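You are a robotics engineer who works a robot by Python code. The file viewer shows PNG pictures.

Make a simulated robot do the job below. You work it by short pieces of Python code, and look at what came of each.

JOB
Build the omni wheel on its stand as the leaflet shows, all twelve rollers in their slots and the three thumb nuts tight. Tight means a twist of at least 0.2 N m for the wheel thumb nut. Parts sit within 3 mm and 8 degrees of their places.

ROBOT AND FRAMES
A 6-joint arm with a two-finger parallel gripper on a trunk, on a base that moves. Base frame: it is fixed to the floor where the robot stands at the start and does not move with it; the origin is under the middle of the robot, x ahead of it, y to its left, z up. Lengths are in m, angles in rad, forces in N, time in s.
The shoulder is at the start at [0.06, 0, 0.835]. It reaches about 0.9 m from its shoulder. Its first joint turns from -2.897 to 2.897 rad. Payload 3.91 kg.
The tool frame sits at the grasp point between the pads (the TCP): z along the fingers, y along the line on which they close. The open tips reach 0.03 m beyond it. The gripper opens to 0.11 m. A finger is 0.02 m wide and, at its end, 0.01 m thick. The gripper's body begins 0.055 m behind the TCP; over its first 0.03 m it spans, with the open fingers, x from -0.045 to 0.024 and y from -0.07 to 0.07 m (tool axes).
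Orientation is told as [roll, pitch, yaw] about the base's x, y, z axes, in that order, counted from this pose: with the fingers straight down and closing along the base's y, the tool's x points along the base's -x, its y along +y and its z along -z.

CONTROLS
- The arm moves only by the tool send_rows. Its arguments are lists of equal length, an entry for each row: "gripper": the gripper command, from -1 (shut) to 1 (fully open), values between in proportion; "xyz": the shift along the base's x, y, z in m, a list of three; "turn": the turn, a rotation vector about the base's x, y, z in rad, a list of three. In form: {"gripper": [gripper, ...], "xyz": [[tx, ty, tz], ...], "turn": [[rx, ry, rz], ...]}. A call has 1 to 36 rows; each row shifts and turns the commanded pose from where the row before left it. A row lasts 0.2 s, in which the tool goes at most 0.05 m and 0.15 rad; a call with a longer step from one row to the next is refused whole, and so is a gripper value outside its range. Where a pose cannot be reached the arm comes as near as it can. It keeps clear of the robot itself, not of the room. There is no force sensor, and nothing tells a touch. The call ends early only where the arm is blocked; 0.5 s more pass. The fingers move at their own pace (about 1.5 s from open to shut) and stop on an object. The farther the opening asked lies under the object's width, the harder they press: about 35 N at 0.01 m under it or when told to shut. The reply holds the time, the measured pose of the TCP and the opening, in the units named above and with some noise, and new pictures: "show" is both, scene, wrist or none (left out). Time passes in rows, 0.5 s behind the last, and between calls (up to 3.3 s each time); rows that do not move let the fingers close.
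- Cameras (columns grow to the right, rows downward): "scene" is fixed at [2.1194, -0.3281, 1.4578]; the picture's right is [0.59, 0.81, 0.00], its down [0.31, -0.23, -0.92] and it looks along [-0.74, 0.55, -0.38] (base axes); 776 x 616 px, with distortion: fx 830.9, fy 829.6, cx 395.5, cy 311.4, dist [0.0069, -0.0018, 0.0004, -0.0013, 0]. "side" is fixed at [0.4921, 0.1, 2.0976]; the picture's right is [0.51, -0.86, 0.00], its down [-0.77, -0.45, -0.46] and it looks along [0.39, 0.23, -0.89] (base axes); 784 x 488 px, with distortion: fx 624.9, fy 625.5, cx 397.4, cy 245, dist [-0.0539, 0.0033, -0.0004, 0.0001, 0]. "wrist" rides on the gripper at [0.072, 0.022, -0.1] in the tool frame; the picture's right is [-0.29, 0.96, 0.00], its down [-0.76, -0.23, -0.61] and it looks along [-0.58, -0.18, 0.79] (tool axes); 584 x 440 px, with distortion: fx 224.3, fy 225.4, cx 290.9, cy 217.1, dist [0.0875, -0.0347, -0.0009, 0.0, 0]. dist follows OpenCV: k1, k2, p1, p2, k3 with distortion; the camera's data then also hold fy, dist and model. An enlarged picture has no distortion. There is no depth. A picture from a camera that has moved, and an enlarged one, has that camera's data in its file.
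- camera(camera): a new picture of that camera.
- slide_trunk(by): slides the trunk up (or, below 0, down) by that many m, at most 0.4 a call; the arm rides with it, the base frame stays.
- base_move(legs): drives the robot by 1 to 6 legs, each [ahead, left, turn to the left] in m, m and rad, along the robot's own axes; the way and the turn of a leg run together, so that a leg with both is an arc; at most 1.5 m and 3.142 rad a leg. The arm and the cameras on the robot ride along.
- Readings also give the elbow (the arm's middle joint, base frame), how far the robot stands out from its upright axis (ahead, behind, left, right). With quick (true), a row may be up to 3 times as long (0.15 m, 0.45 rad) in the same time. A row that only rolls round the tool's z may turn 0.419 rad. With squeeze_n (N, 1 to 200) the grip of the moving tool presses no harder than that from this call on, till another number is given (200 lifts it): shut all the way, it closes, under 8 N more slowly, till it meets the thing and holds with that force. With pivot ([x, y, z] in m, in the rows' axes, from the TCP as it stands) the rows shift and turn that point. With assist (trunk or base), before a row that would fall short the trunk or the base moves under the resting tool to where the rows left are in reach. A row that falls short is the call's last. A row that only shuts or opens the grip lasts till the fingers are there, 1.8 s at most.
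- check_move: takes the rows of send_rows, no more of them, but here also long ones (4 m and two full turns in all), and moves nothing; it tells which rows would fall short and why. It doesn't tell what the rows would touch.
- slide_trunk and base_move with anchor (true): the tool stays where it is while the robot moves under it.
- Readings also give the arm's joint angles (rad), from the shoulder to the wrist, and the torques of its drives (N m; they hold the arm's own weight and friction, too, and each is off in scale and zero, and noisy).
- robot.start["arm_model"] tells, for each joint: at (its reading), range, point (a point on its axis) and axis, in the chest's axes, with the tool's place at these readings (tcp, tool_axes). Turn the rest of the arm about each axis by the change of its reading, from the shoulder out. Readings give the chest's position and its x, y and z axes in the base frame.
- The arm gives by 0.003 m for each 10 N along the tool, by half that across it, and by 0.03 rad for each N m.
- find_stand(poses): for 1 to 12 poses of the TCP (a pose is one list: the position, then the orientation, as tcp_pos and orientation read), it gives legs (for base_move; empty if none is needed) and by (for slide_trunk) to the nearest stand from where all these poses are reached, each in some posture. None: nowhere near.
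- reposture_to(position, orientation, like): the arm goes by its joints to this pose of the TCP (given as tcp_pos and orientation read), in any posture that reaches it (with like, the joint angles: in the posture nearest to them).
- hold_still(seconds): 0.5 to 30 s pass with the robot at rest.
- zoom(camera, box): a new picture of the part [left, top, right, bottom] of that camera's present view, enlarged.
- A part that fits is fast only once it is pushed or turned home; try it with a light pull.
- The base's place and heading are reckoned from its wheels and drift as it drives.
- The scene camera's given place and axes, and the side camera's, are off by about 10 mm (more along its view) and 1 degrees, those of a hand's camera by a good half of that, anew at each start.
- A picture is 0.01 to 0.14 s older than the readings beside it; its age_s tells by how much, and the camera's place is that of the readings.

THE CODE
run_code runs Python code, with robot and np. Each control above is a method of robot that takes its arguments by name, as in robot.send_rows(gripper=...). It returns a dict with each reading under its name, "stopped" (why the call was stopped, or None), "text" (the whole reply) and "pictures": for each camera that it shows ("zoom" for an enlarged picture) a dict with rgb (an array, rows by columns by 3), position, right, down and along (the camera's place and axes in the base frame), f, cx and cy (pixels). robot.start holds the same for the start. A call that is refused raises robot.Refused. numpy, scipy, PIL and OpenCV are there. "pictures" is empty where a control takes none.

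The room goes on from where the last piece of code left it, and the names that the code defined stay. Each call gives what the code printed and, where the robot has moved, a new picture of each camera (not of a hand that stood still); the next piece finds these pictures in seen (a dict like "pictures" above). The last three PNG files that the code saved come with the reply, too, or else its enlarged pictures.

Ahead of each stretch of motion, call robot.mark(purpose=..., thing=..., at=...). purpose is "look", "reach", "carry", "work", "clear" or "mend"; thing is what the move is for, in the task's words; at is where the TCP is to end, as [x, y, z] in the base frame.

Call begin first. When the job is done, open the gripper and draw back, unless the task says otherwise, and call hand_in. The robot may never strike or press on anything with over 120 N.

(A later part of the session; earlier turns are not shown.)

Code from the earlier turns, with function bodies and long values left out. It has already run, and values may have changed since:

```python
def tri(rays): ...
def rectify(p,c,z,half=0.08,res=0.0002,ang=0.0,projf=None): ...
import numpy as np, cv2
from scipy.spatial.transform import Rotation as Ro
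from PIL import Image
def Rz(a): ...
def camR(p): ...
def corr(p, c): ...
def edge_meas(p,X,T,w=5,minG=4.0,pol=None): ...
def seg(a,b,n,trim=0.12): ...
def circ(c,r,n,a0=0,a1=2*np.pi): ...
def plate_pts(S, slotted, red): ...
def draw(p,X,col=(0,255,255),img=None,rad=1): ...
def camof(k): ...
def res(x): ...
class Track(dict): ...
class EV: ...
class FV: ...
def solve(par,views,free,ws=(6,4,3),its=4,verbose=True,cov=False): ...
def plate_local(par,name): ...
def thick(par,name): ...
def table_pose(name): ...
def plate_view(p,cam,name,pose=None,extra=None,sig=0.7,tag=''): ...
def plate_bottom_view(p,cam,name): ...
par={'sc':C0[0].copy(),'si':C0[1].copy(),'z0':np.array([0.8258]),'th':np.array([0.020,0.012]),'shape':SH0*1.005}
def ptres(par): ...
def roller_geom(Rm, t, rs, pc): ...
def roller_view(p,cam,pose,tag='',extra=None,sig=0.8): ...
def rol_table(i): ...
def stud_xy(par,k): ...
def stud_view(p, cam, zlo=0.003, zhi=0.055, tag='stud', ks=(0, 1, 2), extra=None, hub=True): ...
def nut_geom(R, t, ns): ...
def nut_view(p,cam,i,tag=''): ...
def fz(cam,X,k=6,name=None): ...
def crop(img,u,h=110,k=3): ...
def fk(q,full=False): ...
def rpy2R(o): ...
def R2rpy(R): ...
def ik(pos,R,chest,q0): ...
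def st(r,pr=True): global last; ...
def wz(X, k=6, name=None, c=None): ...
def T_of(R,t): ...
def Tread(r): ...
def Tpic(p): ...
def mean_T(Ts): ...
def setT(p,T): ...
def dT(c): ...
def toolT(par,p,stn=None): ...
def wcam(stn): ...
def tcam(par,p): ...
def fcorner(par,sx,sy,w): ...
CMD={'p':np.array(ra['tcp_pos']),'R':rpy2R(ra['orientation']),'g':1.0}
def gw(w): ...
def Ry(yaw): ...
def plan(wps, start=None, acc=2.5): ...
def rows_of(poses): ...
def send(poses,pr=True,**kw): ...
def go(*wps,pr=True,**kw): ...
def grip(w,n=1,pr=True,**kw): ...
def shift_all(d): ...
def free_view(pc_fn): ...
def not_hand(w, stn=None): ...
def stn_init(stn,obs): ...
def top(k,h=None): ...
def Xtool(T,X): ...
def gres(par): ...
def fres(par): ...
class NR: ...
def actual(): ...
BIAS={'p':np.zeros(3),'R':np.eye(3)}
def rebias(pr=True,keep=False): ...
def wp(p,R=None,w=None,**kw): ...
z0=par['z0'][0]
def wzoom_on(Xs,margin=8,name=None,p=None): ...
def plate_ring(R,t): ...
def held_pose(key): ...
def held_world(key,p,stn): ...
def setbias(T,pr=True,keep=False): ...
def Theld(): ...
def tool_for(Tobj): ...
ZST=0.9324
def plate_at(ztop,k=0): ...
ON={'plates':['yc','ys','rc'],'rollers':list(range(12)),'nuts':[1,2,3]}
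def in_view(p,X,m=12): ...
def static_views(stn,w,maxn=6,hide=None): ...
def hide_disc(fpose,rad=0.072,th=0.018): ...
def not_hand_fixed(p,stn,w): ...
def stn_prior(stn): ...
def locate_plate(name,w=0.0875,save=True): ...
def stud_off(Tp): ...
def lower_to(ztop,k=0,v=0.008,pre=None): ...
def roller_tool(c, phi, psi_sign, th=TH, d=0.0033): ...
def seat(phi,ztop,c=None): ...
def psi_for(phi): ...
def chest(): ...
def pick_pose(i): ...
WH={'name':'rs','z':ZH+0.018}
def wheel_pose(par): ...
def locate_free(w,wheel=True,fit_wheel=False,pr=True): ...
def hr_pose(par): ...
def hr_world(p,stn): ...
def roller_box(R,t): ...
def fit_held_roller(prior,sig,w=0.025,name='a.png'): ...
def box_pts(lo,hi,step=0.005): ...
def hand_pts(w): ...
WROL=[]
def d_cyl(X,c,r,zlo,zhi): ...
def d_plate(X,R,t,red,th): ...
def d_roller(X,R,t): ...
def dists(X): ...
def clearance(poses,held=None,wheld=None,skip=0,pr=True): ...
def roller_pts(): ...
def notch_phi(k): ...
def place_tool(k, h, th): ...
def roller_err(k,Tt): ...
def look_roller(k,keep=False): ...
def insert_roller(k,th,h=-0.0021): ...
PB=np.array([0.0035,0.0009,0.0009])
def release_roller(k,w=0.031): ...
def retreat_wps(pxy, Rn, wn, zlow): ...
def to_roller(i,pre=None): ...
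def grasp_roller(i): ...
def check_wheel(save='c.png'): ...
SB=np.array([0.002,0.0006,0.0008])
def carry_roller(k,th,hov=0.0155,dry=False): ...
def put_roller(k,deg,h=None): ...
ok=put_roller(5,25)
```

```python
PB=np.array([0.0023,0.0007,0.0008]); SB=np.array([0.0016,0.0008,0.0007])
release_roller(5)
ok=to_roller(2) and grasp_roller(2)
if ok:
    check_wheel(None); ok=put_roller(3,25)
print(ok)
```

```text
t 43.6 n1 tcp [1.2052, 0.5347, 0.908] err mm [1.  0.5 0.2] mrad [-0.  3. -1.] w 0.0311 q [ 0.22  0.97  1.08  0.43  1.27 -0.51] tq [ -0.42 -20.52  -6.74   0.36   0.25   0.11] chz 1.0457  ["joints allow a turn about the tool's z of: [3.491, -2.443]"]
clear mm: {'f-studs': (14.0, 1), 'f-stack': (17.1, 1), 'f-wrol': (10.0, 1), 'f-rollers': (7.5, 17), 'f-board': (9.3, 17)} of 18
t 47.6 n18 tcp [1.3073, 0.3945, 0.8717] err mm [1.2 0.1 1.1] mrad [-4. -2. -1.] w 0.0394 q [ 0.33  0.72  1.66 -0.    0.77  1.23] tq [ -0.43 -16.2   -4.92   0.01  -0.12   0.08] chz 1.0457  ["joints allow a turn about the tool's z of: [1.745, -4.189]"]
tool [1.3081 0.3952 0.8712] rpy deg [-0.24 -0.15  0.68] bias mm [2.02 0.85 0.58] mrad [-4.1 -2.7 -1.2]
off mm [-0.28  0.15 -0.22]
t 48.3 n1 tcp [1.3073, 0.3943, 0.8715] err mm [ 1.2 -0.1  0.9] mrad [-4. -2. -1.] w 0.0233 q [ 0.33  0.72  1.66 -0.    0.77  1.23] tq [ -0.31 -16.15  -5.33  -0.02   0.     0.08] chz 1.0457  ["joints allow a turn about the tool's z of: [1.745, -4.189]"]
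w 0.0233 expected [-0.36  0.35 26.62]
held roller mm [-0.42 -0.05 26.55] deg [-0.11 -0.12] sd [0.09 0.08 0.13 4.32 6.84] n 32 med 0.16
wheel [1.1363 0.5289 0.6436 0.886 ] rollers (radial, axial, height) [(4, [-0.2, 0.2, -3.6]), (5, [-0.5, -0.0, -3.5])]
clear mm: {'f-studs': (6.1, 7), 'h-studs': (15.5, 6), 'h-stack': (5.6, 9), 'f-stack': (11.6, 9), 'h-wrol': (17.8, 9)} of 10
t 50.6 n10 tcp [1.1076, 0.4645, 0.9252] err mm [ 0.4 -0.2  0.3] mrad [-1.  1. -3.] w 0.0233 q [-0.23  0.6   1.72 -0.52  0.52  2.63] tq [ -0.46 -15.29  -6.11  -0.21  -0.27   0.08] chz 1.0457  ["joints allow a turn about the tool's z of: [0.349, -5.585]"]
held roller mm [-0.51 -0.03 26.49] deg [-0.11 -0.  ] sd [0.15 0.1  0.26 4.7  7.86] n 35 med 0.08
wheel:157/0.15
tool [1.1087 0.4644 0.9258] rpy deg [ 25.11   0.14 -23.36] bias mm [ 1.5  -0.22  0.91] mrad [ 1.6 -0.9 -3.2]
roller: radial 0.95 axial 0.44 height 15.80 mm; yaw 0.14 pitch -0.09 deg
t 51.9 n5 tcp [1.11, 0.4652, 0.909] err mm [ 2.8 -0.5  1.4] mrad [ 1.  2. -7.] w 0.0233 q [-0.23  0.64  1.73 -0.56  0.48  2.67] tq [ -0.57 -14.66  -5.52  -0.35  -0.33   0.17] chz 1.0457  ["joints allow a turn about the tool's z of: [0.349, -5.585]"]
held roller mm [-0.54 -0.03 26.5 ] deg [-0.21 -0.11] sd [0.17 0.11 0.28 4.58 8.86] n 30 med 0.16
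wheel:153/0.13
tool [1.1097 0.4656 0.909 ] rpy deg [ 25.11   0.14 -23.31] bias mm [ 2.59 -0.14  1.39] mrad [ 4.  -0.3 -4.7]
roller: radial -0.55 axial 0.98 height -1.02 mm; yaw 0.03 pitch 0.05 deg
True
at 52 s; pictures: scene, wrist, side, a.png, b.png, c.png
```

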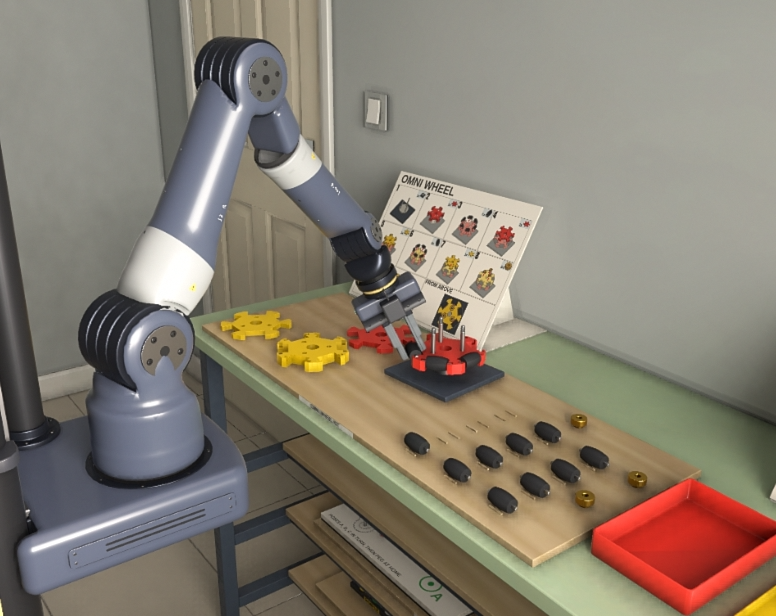

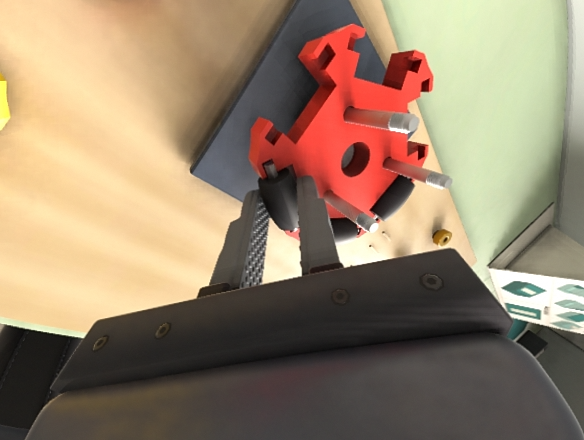

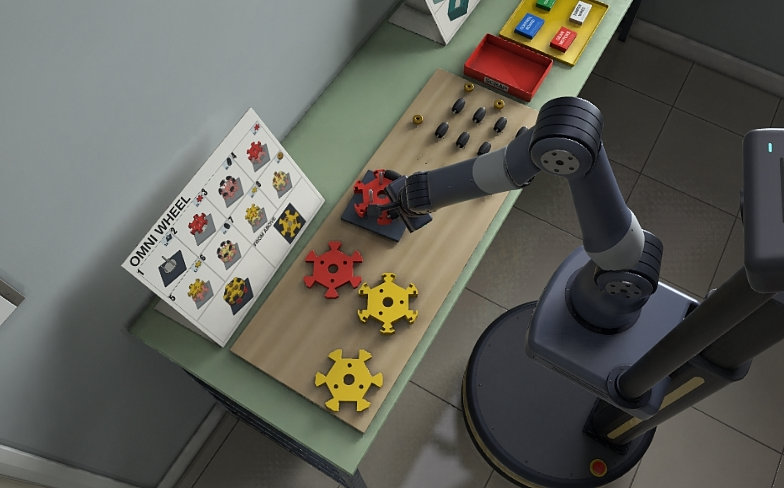

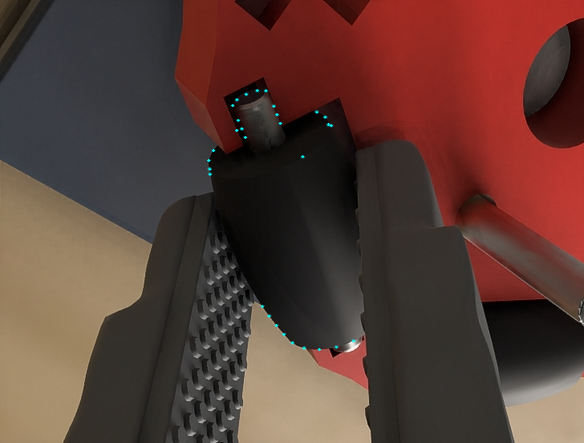

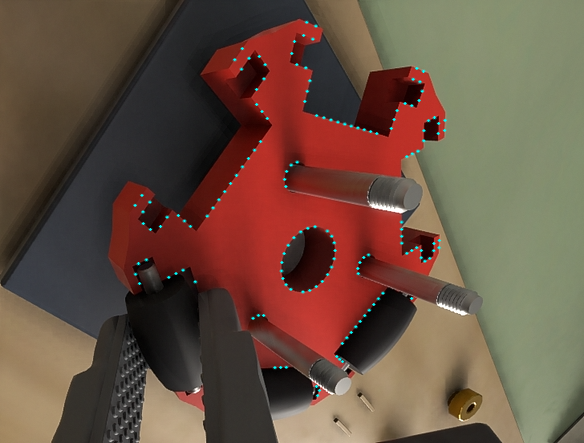

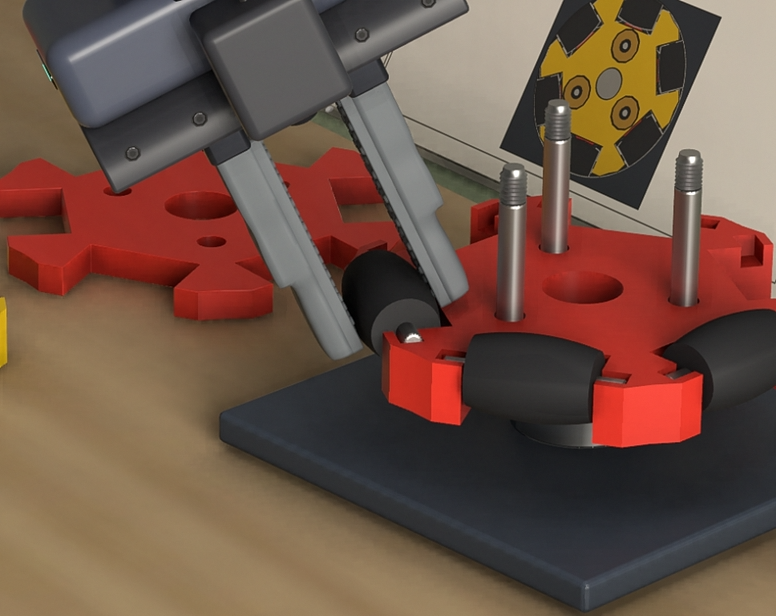

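```python
release_roller(3)
ok=to_roller(3) and grasp_roller(3)
if ok:
    check_wheel(None); ok=put_roller(2,25)
print(ok)
```

```text
t 52.5 n1 tcp [1.1102, 0.4652, 0.9092] err mm [ 3.  -0.5  1.6] mrad [ 1.  2. -7.] w 0.0311 q [-0.23  0.63  1.73 -0.56  0.48  2.67] tq [ -0.23 -15.33  -5.84  -0.26  -0.24   0.09] chz 1.0457  ["joints allow a turn about the tool's z of: [0.349, -5.585]"]
clear mm: {'f-studs': (10.5, 1), 'f-stack': (15.8, 1), 'f-wrol': (8.3, 1), 'f-rollers': (7.5, 10), 'f-board': (9.3, 10)} of 11
t 55.0 n11 tcp [1.3093, 0.3347, 0.8726] err mm [2.5 0.4 2. ] mrad [ 1.  1. -3.] w 0.0404 q [0.39 0.62 1.85 0.   0.67 1.17] tq [ -0.39 -14.56  -4.7   -0.07  -0.07   0.14] chz 1.0457  ["joints allow a turn about the tool's z of: [1.745, -4.189]"]
tool [1.3097 0.3353 0.8727] rpy deg [-0.01  0.06  0.6 ] bias mm [2.92 0.93 2.04] mrad [-0.1  1.1 -2.5]
off mm [0.62 0.23 1.24]
t 55.7 n2 tcp [1.3085, 0.3345, 0.8717] err mm [2.3 0.4 2.3] mrad [ 3. -1. -3.] w 0.023 q [0.39 0.62 1.85 0.   0.67 1.17] tq [  0.23 -13.52  -4.27  -0.03   0.12   0.07] chz 1.0457  ["joints allow a turn about the tool's z of: [1.745, -4.189]"]
w 0.023 expected [-0.11 -0.68 26.83]
held roller mm [ 0.18  0.08 26.93] deg [-0.22  0.02] sd [0.09 0.07 0.13 4.27 6.13] n 33 med 0.11
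wheel [1.1364 0.529  0.6419 0.886 ] rollers (radial, axial, height) [(4, [-0.2, 0.5, -4.3]), (5, [-0.3, 0.0, -3.8]), (3, [0.2, 0.7, -2.9])]
clear mm: {'h-studs': (17.1, 16), 'f-studs': (7.8, 16), 'h-stack': (5.5, 18), 'f-stack': (12.0, 18), 'h-wrol': (18.1, 18)} of 19
t 59.8 n19 tcp [1.0691, 0.5222, 0.9262] err mm [3.2 2.  0.9] mrad [ 4.  4. -5.] w 0.023 q [-0.34  0.9   1.15 -0.45  1.22  0.41] tq [ -0.38 -20.2   -6.71  -0.47   0.16   0.1 ] chz 1.0457  ["joints allow a turn about the tool's z of: [2.443, -3.316]"]
held roller mm [ 0.2   0.07 27.06] deg [-0.23  0.11] sd [0.14 0.1  0.25 4.01 5.38] n 41 med 0.11
wheel:123/0.17
tool [1.0676 0.5212 0.926 ] rpy deg [-24.7   -0.27  96.41] bias mm [1.68 1.01 0.75] mrad [ 2.2  5.5 -3.2]
roller: radial -0.04 axial -0.21 height 15.38 mm; yaw 0.21 pitch -0.08 deg
t 61.1 n5 tcp [1.067, 0.5214, 0.9098] err mm [1.2 1.4 1.9] mrad [-3.  1. -7.] w 0.023 q [-0.34  0.93  1.15 -0.46  1.21  0.43] tq [  0.01 -20.48  -6.4   -0.48   0.18   0.06] chz 1.0457  ["joints allow a turn about the tool's z of: [2.443, -3.316]"]
held roller mm [ 0.14  0.04 27.15] deg [-0.31  0.1 ] sd [0.18 0.1  0.27 4.24 6.07] n 39 med 0.21
wheel:129/0.19
tool [1.0676 0.5215 0.9097] rpy deg [-25.13   0.15  96.51] bias mm [1.84 1.51 1.78] mrad [-3.5  2.5 -5.1]
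roller: radial -0.35 axial -0.36 height -0.94 mm; yaw 0.03 pitch 0.37 deg
True
at 61 s; pictures: scene, wrist, side, a.png, b.png, c.png
```

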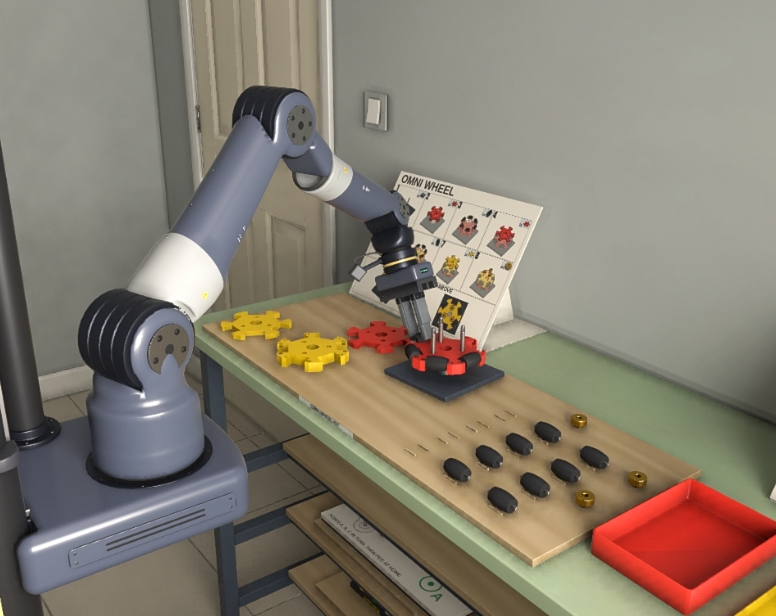

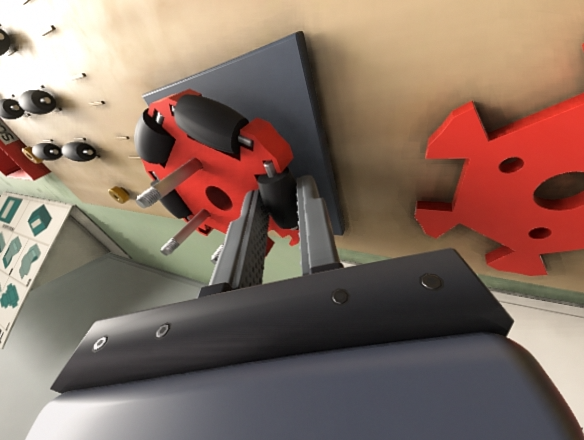

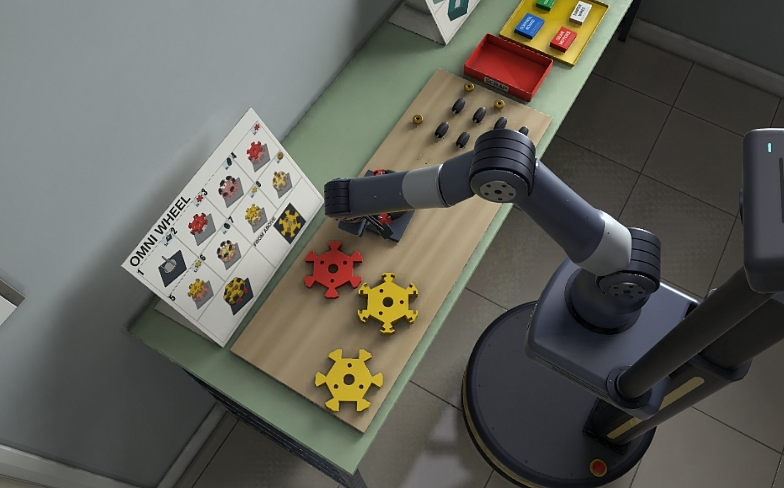

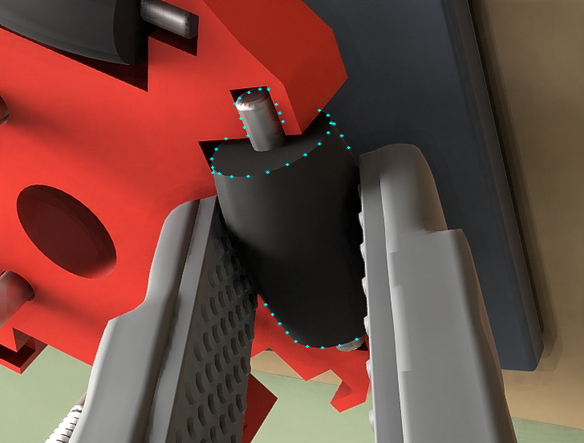

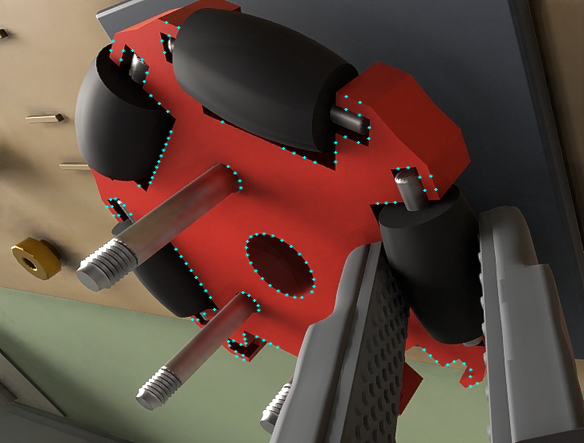

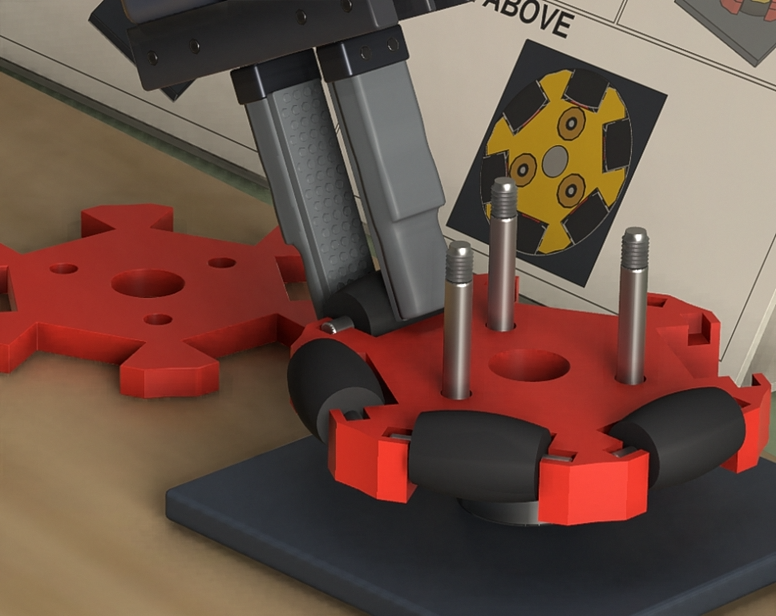

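```python
release_roller(2)
PB=np.array([0.0025,0.0008,0.0009])
ok=to_roller(4) and grasp_roller(4)
if ok:
    check_wheel(None); ok=put_roller(1,23)
print(ok)
```

```text
t 61.9 n1 tcp [1.0673, 0.5211, 0.9084] err mm [1.5 1.1 0.5] mrad [ 4. -4. -6.] w 0.0315 q [-0.35  0.93  1.15 -0.47  1.2   0.44] tq [ -0.22 -19.75  -6.78  -0.4    0.25   0.09] chz 1.0457  ["joints allow a turn about the tool's z of: [2.443, -3.316]"]
clear mm: {'f-studs': (11.7, 1), 'f-stack': (17.3, 1), 'f-wrol': (9.6, 1), 'f-rollers': (7.5, 19), 'f-board': (9.3, 19)} of 20
t 66.3 n20 tcp [1.3966, 0.5147, 0.8705] err mm [ 2.1 -0.8 -0. ] mrad [-2. -4.  2.] w 0.0393 q [ 0.41  1.01  1.06 -0.01  1.07  1.15] tq [ -0.12 -21.01  -6.66  -0.03  -0.1    0.08] chz 1.0446  ["joints allow a turn about the tool's z of: [1.745, -4.014]"]
tool [1.3967 0.5159 0.871 ] rpy deg [-0.21 -0.21  0.75] bias mm [2.27 0.46 0.43] mrad [-3.6 -3.7  0.2]
off mm [-0.23 -0.34 -0.47]
t 67.1 n1 tcp [1.3971, 0.5146, 0.8708] err mm [ 2.6 -0.9  0.3] mrad [-1.  4.  0.] w 0.0232 q [0.41 1.01 1.06 0.   1.07 1.14] tq [ -0.26 -21.5   -6.97  -0.04   0.03   0.08] chz 1.0446  ["joints allow a turn about the tool's z of: [1.745, -4.014]"]
w 0.0232 expected [ 0.22  0.52 26.85]
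held roller mm [ 0.22 -0.02 26.82] deg [-0.05 -0.16] sd [0.1  0.07 0.13 4.55 8.45] n 30 med 0.13
wheel [1.1365 0.5291 0.6398 0.886 ] rollers (radial, axial, height) [(4, [-0.2, 0.3, -3.8]), (5, [-0.4, 0.1, -3.8]), (3, [-0.2, 0.9, -3.7]), (2, [-0.0, -0.2, -3.8])]
clear mm: {'h-studs': (17.3, 11), 'f-studs': (8.1, 11), 'h-stack': (5.5, 13), 'f-stack': (12.2, 13), 'h-wrol': (18.1, 13)} of 14
t 70.2 n14 tcp [1.0967, 0.5848, 0.9252] err mm [ 2.5  1.4 -0.3] mrad [ 2. -2. -4.] w 0.0232 q [-0.18  1.26  0.42 -0.18  1.82  1.1 ] tq [ -0.12 -24.55  -7.55  -0.2    0.34   0.1 ] chz 1.0445  ["joints allow a turn about the tool's z of: [1.92, -4.014]"]
held roller mm [ 0.2  -0.05 26.84] deg [ 0.09 -0.17] sd [0.15 0.1  0.25 4.71 7.21] n 38 med 0.14
wheel:112/0.21
tool [1.0962 0.5845 0.9254] rpy deg [-23.     0.06  36.19] bias mm [ 1.96  1.13 -0.14] mrad [ 0.7 -0.9 -6.3]
roller: radial 0.01 axial -0.47 height 14.64 mm; yaw 0.49 pitch -0.13 deg
t 71.4 n5 tcp [1.0954, 0.585, 0.911] err mm [1.6 1.9 1.4] mrad [ 1. -4. -6.] w 0.0232 q [-0.18  1.28  0.43 -0.18  1.79  1.1 ] tq [ -0.84 -22.65  -7.14  -0.11  -0.02   0.11] chz 1.0445  ["joints allow a turn about the tool's z of: [1.92, -4.014]"]
held roller mm [ 0.23 -0.06 26.81] deg [ 0.06 -0.13] sd [0.17 0.1  0.26 4.25 5.8 ] n 38 med 0.18
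wheel:112/0.19
tool [1.0953 0.5851 0.9121] rpy deg [-23.09   0.07  36.64] bias mm [1.52 2.02 2.52] mrad [ 0.7 -3.4 -6.9]
roller: radial 0.94 axial -0.19 height 1.42 mm; yaw 0.03 pitch -0.08 deg
False
at 71 s; pictures: scene, wrist, side, a.png, b.png, c.png
```

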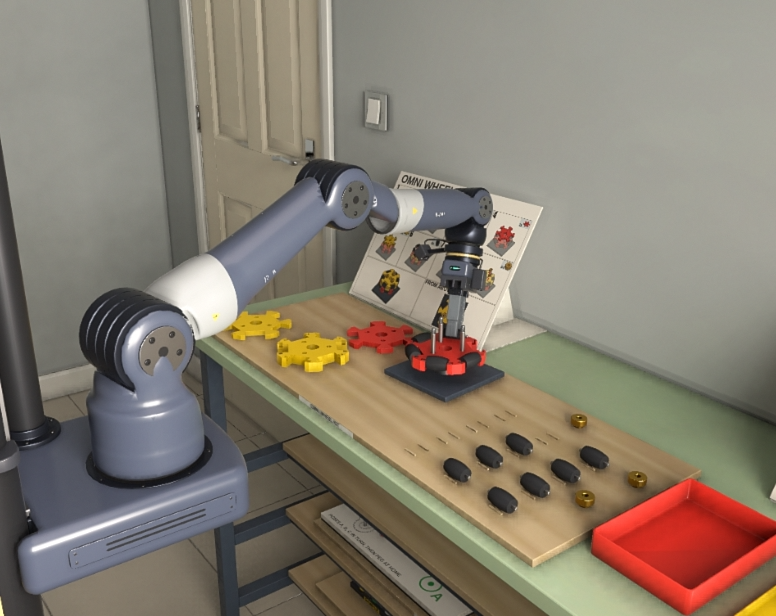

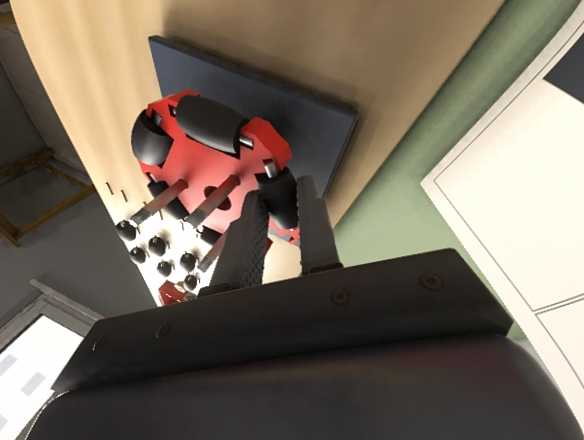

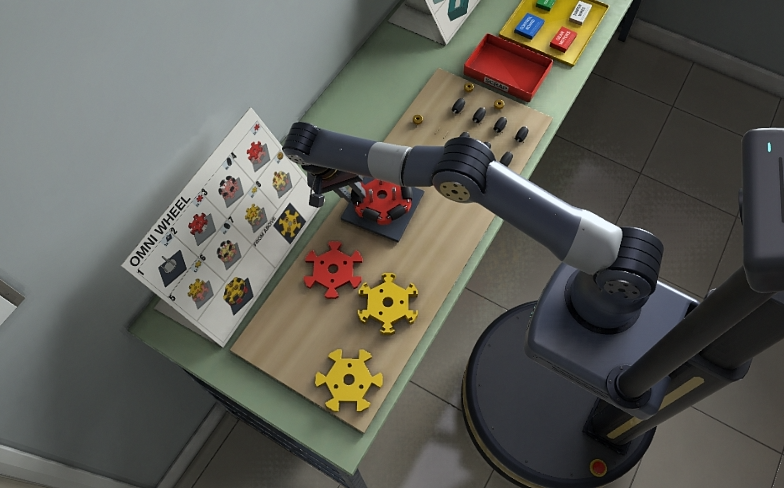

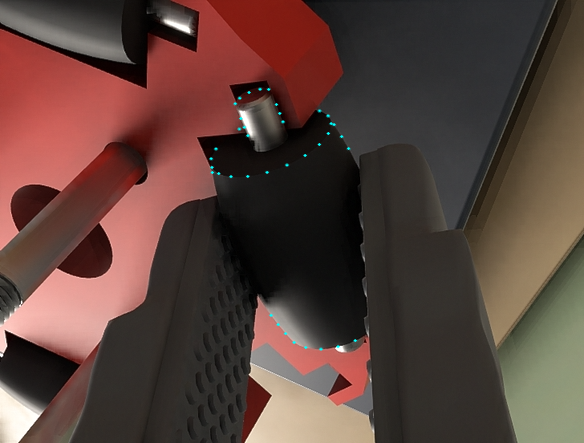

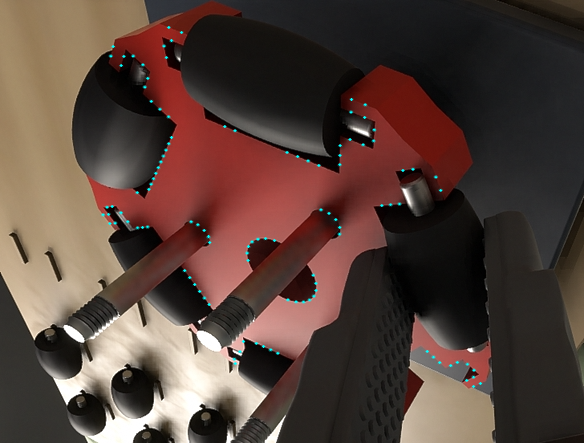

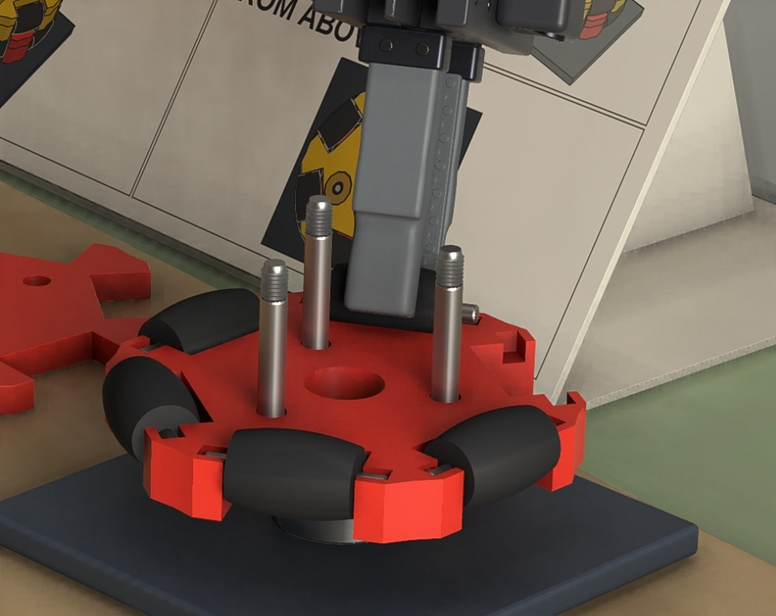

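```python
def nudge(k,dr,da,dz):
    send([(CMD['p']+Rz(notch_phi(k))@np.array([dr,da,dz])*1e-3*u,CMD['R'],CMD['g']) for u in(0.7,1.0)]); return look_roller(k,keep=True)
e=nudge(1,-1.15,0.1,-0.3)
```

```text
t 72.2 n2 tcp [1.0968, 0.5842, 0.911] err mm [2.4 2.1 1.7] mrad [ 3. -3. -5.] w 0.0232 q [-0.18  1.27  0.44 -0.18  1.78  1.1 ] tq [  0.06 -24.51  -7.49  -0.2    0.44   0.11] chz 1.0445  ["joints allow a turn about the tool's z of: [1.92, -4.014]"]
held roller mm [ 0.29 -0.05 26.77] deg [ 0.21 -0.08] sd [0.17 0.1  0.26 4.4  6.24] n 38 med 0.3
wheel:115/0.22
tool [1.0965 0.584  0.9107] rpy deg [-23.01   0.06  36.66] bias mm [2.06 1.94 1.43] mrad [ 2.  -2.8 -6.5]
roller: radial -0.53 axial -0.42 height 0.06 mm; yaw 0.16 pitch -0.10 deg
at 72 s; pictures: scene, wrist, side, a.png, b.png, c.png
```

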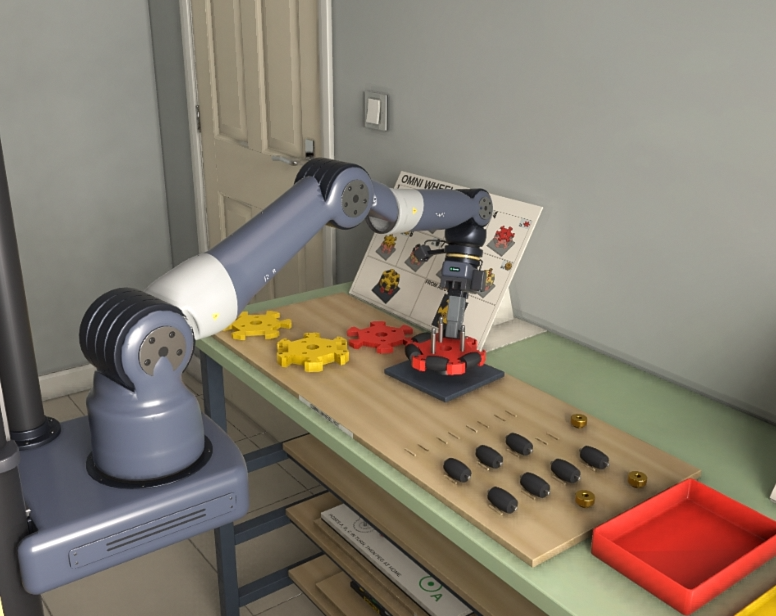

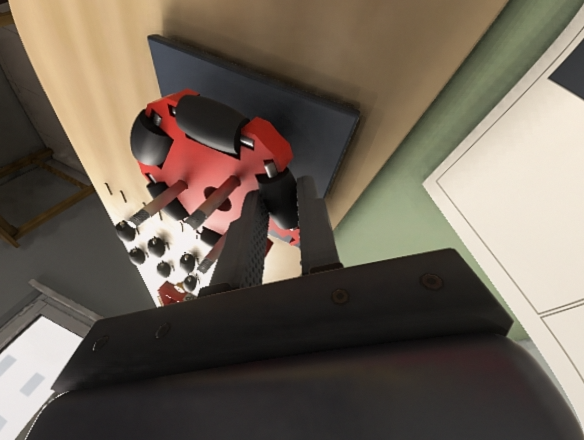

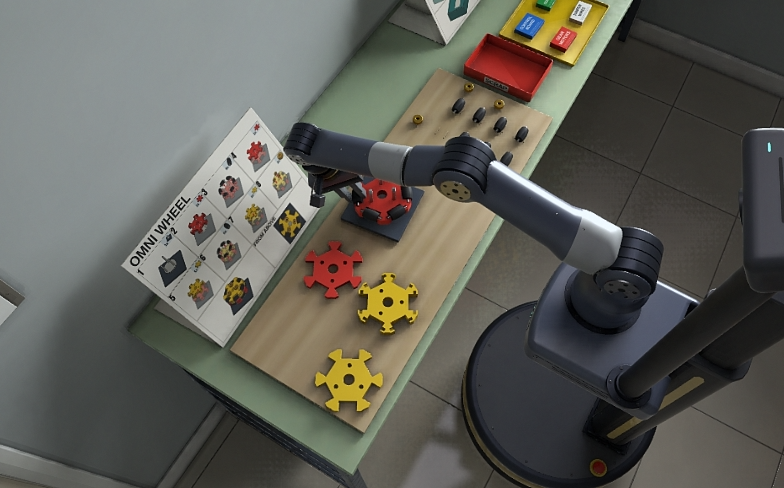

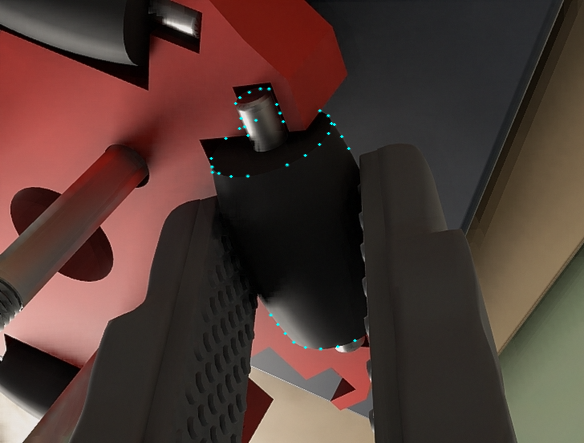

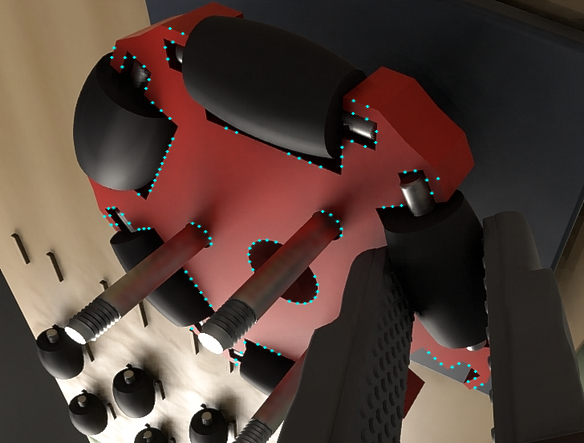

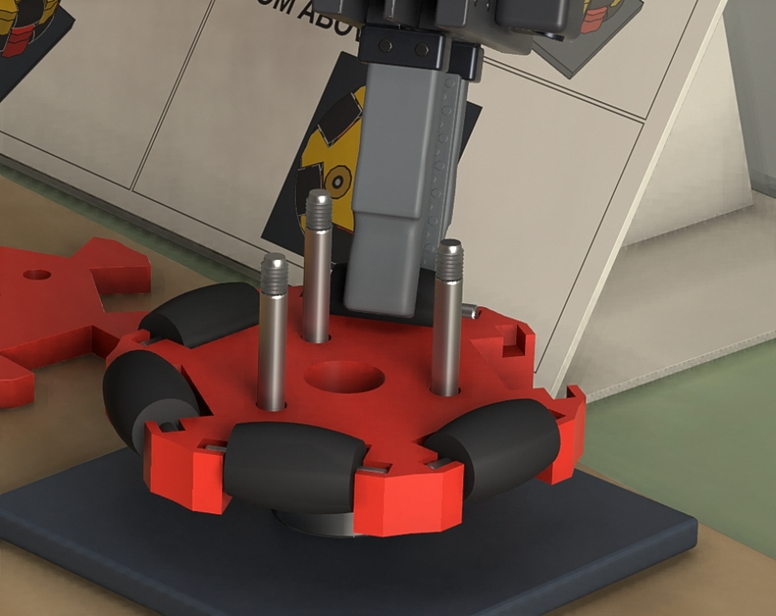

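```python
def retreat_wps(pxy,Rn,wn,zlow):
    p0=CMD['p']+BIAS['p']; zt=CMD['R'][:,2]; p1=p0-0.04*zt; c=par['wl'][:2]
    d=pxy-p1[:2]; s=np.clip((c-p1[:2])@d/(d@d),0,1); near=np.linalg.norm(p1[:2]+s*d-c)<0.075
    zc_=max(p1[2]+0.005,ZST+0.055 if near else 0)
    Rm=lambda u:Ro.from_rotvec(u*Ro.from_matrix(Rn@CMD['R'].T).as_rotvec()).as_matrix()@CMD['R']
    if not near: return [dict(p=p1-BIAS['p'],v=0.03,b=0.014)],max(zlow,zc_-0.03)
    pa=p0-0.018*zt; pb=np.r_[pa[:2],zc_-0.003]; d=pxy-pb[:2]
    return [dict(p=pa-BIAS['p'],v=0.025,b=0.008),dict(p=pb-BIAS['p'],R=Rm(0.2),v=0.035,b=0.014),dict(p=np.r_[pb[:2]+0.55*d,zc_]-BIAS['p'],R=Rm(0.62),g=(CMD['g']+gw(wn))/2,b=0.05)],max(zlow,zc_-0.04)
release_roller(1)
ok=to_roller(5) and grasp_roller(5)
if ok:
    check_wheel(); th=np.radians(23); ok=carry_roller(0,th)
    if ok:
        e=look_roller(0); grip(0.012,pr=False); e=look_roller(0)
print(ok)
```

```text
t 72.8 n1 tcp [1.0964, 0.5838, 0.9113] err mm [2.  1.7 2. ] mrad [ 1. -5. -5.] w 0.031 q [-0.18  1.27  0.44 -0.18  1.78  1.1 ] tq [ -0.21 -23.67  -7.74  -0.23   0.48   0.07] chz 1.0445  ["joints allow a turn about the tool's z of: [1.92, -4.014]"]
clear mm: {'f-studs': (8.2, 1), 'f-stack': (15.4, 1), 'f-wrol': (7.6, 1), 'f-rollers': (7.5, 14), 'f-board': (9.3, 14)} of 15
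t 76.2 n15 tcp [1.3972, 0.4564, 0.8697] err mm [ 2.   1.  -0.8] mrad [ 0.  0. -3.] w 0.0402 q [0.46 0.89 1.31 0.   0.94 1.1 ] tq [ -0.37 -18.92  -6.15  -0.04  -0.1    0.12] chz 1.0435  ["joints allow a turn about the tool's z of: [1.92, -4.014]"]
tool [1.397 0.456 0.871] rpy deg [0.03 0.02 0.6 ] bias mm [1.81 0.62 0.49] mrad [ 0.5  0.3 -2.6]
off mm [-0.69 -0.18 -0.41]
t 76.9 n1 tcp [1.3972, 0.4554, 0.8713] err mm [2.  0.  0.8] mrad [ 0.  0. -3.] w 0.0235 q [0.46 0.89 1.3  0.   0.95 1.1 ] tq [ -0.24 -19.16  -6.37  -0.06   0.07   0.11] chz 1.0435  ["joints allow a turn about the tool's z of: [1.92, -4.014]"]
w 0.0235 expected [ 0.28  0.1  26.87]
held roller mm [ 0.3   0.01 26.85] deg [-0.13 -0.05] sd [0.09 0.08 0.13 4.22 6.67] n 31 med 0.11
wheel [1.1365 0.5291 0.6402 0.886 ] rollers (radial, axial, height) [(4, [-0.2, 0.3, -3.8]), (5, [-0.4, 0.1, -3.8]), (3, [-0.2, 0.9, -3.8]), (2, [-0.0, -0.2, -3.8]), (1, [-0.6, -0.2, -3.7])]
clear mm: {'f-studs': (4.7, 7), 'h-studs': (14.4, 7), 'h-stack': (5.5, 10), 'f-stack': (12.4, 10), 'h-wrol': (17.8, 10)} of 11
t 79.4 n11 tcp [1.1642, 0.59, 0.9267] err mm [ 1.9 -1.1  1.1] mrad [-7.  0. -6.] w 0.0235 q [0.04 1.3  0.35 0.15 1.87 1.96] tq [ -0.08 -24.88  -7.61   0.03   0.35   0.07] chz 1.0444  ["joints allow a turn about the tool's z of: [1.047, -4.887]"]
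held roller mm [ 0.3  -0.05 26.92] deg [-0.1  -0.25] sd [ 0.15  0.1   0.27  5.12 11.52] n 34 med 0.17
wheel:113/0.19
tool [1.1648 0.5911 0.9269] rpy deg [-23.28  -0.19 -23.7 ] bias mm [ 2.54 -0.02  1.31] mrad [-5.8 -1.  -4.2]
roller: radial -0.58 axial -1.22 height 16.12 mm; yaw 0.19 pitch -0.39 deg
t 79.7 n1 tcp [1.1645, 0.5899, 0.9268] err mm [ 2.2 -1.2  1.2] mrad [-5. -1. -6.] w 0.0235 q [0.04 1.3  0.35 0.15 1.87 1.96] tq [ -0.3  -24.72  -7.83   0.11   0.4    0.09] chz 1.0444  ["joints allow a turn about the tool's z of: [1.047, -4.887]"]
held roller mm [ 0.28 -0.07 26.97] deg [-0.11 -0.33] sd [ 0.15  0.1   0.27  5.14 11.62] n 34 med 0.18
wheel:114/0.19
tool [1.1651 0.591  0.9269] rpy deg [-23.23  -0.18 -23.68] bias mm [ 2.83 -0.11  1.29] mrad [-4.9 -1.2 -3.9]
roller: radial -0.56 axial -1.55 height 16.06 mm; yaw 0.13 pitch -0.44 deg
True
at 80 s; pictures: scene, wrist, side, a.png, b.png, c.png
```

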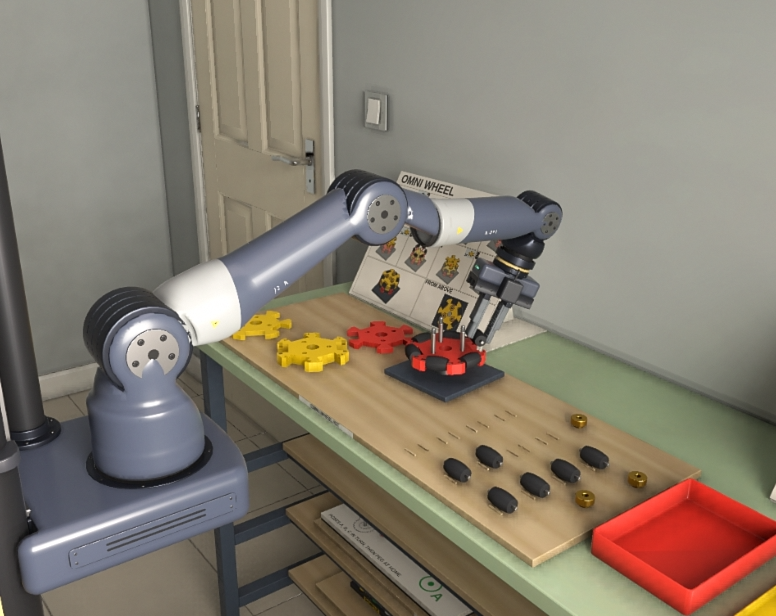

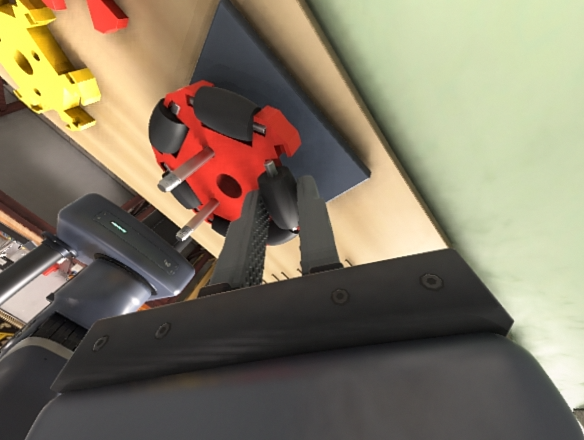

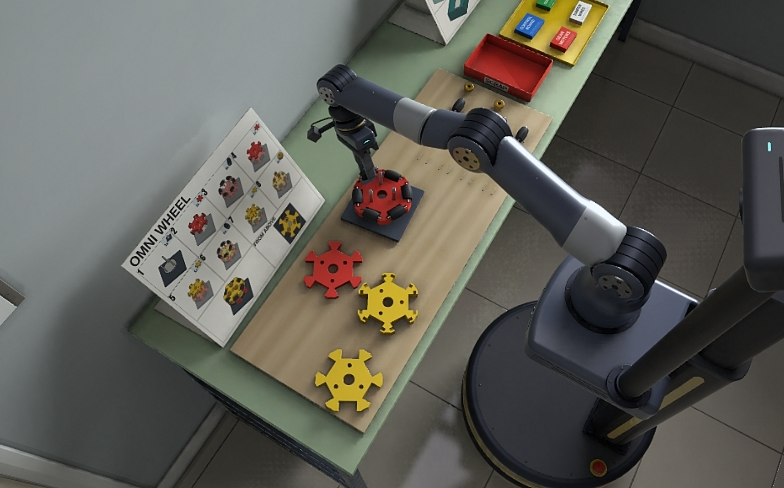

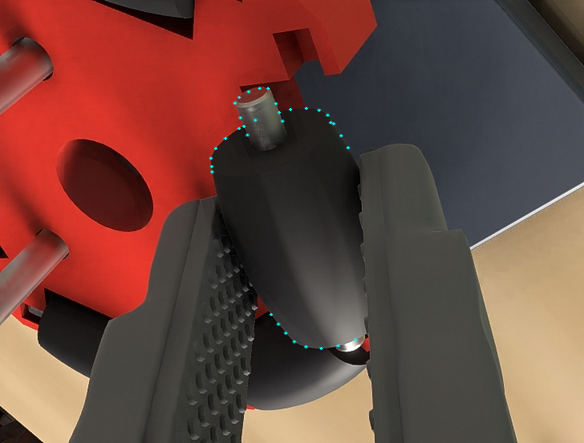

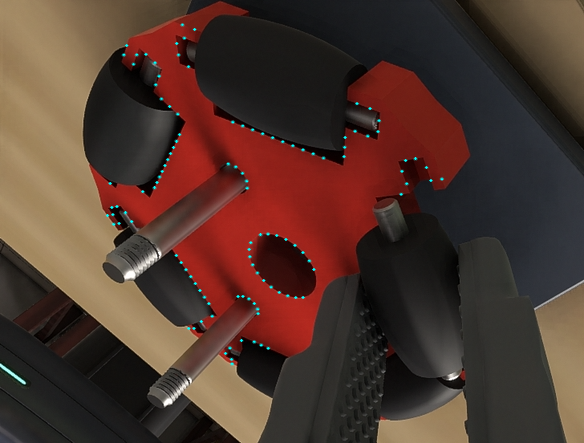

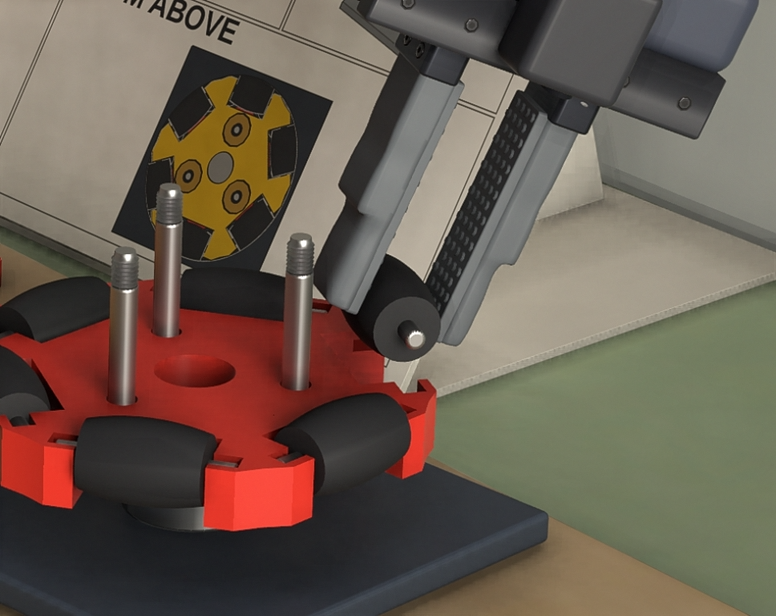

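```python
BIAS['p']+=np.array([-0.0002,0.0003,0])
e=insert_roller(0,th,-0.0013)
```

```text
t 81.1 n5 tcp [1.1631, 0.592, 0.9083] err mm [1.7 0.2 0.1] mrad [-2. -8. -6.] w 0.0235 q [0.04 1.31 0.39 0.15 1.82 1.95] tq [ -0.22 -24.11  -8.09   0.12   0.41   0.11] chz 1.0444  ["joints allow a turn about the tool's z of: [1.047, -4.887]"]
held roller mm [ 0.23 -0.09 27.02] deg [-0.15 -0.  ] sd [0.16 0.11 0.26 4.74 6.91] n 32 med 0.23
wheel:125/0.18
tool [1.164  0.5919 0.9092] rpy deg [-22.67   0.17 -23.61] bias mm [2.58 0.11 0.99] mrad [-0.1 -4.9 -5.1]
roller: radial 0.02 axial -0.05 height -1.70 mm; yaw 0.16 pitch 0.23 deg
at 81 s; pictures: scene, wrist, side, a.png, b.png, c.png
```

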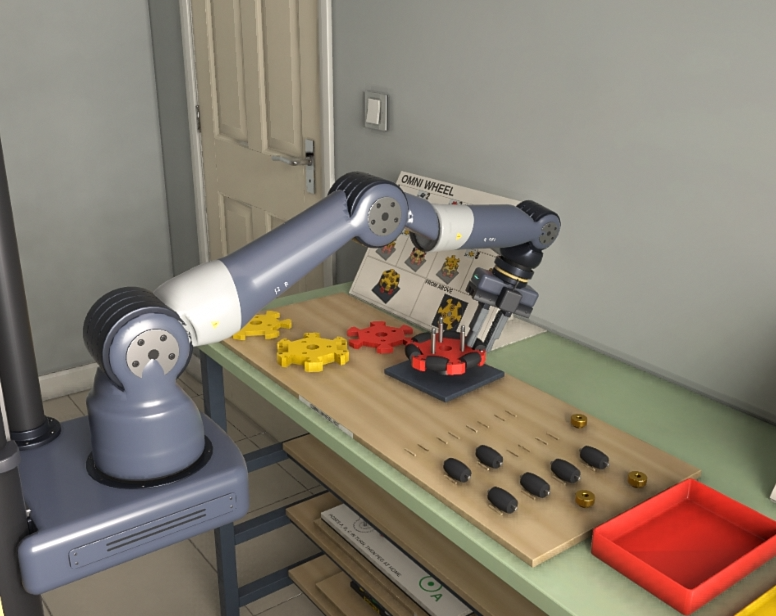

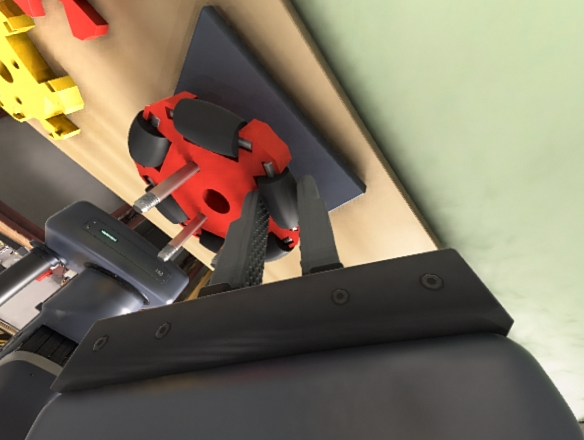

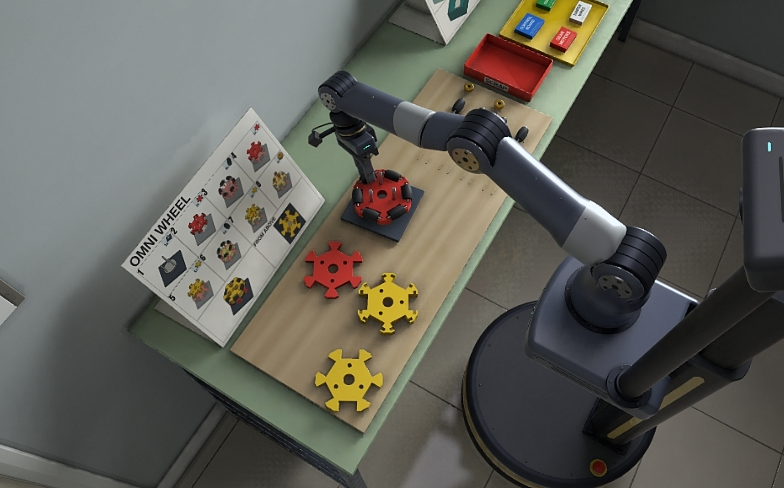

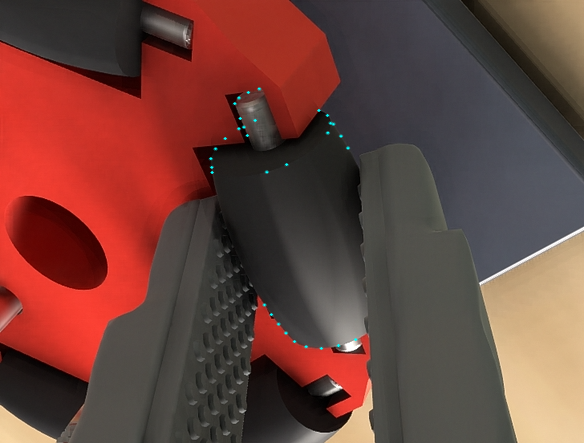

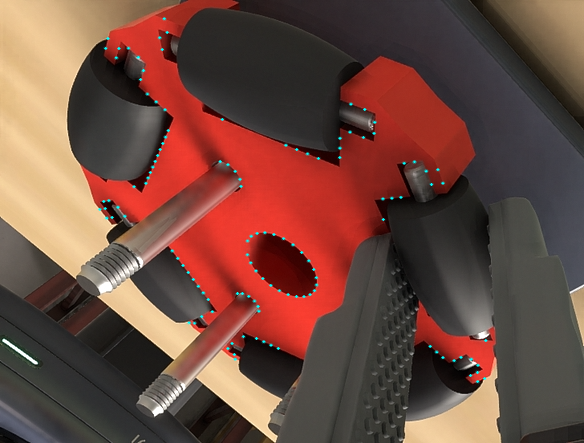

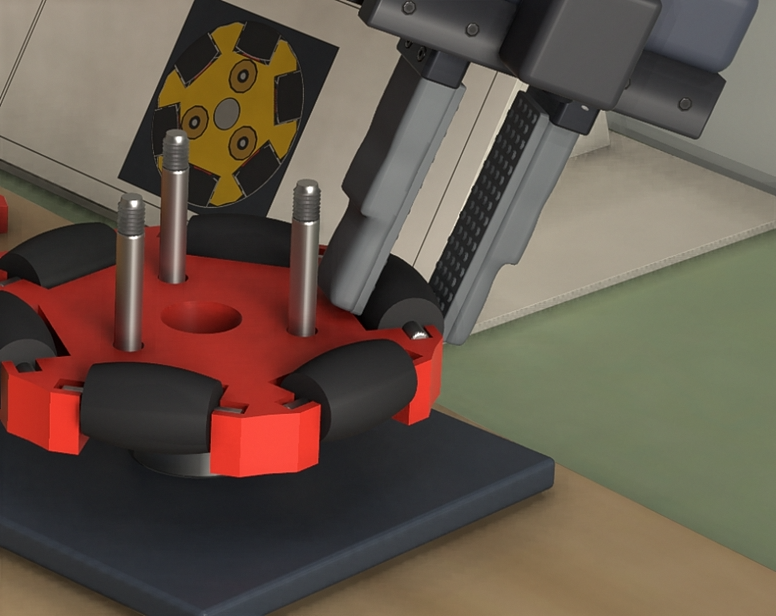

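```python
release_roller(0)
def to_plate(name,psi,tipz,pre=None,wopen=0.1):
    pp=np.r_[par[name][:2],z0+tipz+0.03]; Rp=Ry(psi)
    w,zt=pre or retreat_wps(pp[:2],Rp,wopen,0.925)
    BIAS.update(p=np.array([0.0015,0.0011,0.0009]),R=np.eye(3))
    ps=plan(w+[wp(np.r_[pp[:2],zt],Rp,wopen,b=0.025),wp(pp+[0,0,0.012],Rp,wopen,b=0.002,v=0.03),wp(pp,Rp,wopen,v=0.008)])
    o=clearance(ps,skip=1); cm=robot.check_move(**rows_of(ps))['text']
    if 'every row is in reach' not in cm or min([v[0] for k,v in o.items() if not(k in('f-wrol','f-stack','f-studs') and v[1]<3)]+[1])<0.002: print('NOT RUN',cm); return False
    robot.mark(purpose='reach',thing={'rc':'red cover plate','ys':'yellow slotted plate','yc':'yellow cover plate'}[name],at=[float(x) for x in pp]); send(ps)
    T=locate_free(wopen,wheel=False); setbias(T); print('off mm',((T[:3,3]-pp)*1e3).round(2)); return pp,Rp,T
out=to_plate('rc',par['rc'][2]-np.radians(120),0.0054)
check_wheel()
```

```text
t 81.7 n1 tcp [1.1636, 0.5925, 0.9085] err mm [2.2 0.7 0.3] mrad [-2. -8. -6.] w 0.0313 q [0.04 1.31 0.38 0.15 1.82 1.95] tq [ -0.33 -24.09  -7.64   0.15   0.37   0.09] chz 1.0444  ["joints allow a turn about the tool's z of: [1.047, -4.887]"]
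clear mm: {'f-studs': (10.6, 1), 'f-stack': (16.4, 1), 'f-wrol': (9.0, 1), 'f-plates': (6.0, 12), 'f-board': (5.4, 12)} of 13
t 85.4 n13 tcp [0.9375, 0.5355, 0.8674] err mm [2.2 1.2 0.8] mrad [-4. -0. -6.] w 0.1003 q [-0.4   1.06  0.97  0.    1.12  2.48] tq [  0.   -22.07  -6.72  -0.02  -0.1    0.06] chz 1.0443  ["joints allow a turn about the tool's z of: [0.524, -5.411]"]
rc:177/0.60
stn [-0.0006  0.0013 -0.0007 -0.0013 -0.0021  0.0016] sd [0.0001 0.0001 0.0001 0.0014 0.0012 0.0008] wl [1.1365 0.5291 0.6402 0.886 ]
tool [0.9375 0.535  0.8685] rpy deg [ -0.25  -0.31 -29.64] bias mm [2.28 0.69 1.84] mrad [-6.4 -2.5 -5.6]
off mm [ 0.78 -0.41  0.94]
wheel [1.1365 0.5292 0.639  0.886 ] rollers (radial, axial, height) [(4, [-0.2, 0.3, -3.8]), (5, [-0.4, 0.1, -3.8]), (3, [-0.3, 0.4, -4.0]), (2, [-0.2, -0.1, -3.7]), (1, [-0.5, -0.2, -3.7]), (0, [0.1, 0.1, -3.8])]
at 85 s; pictures: scene, wrist, side, c.png
```

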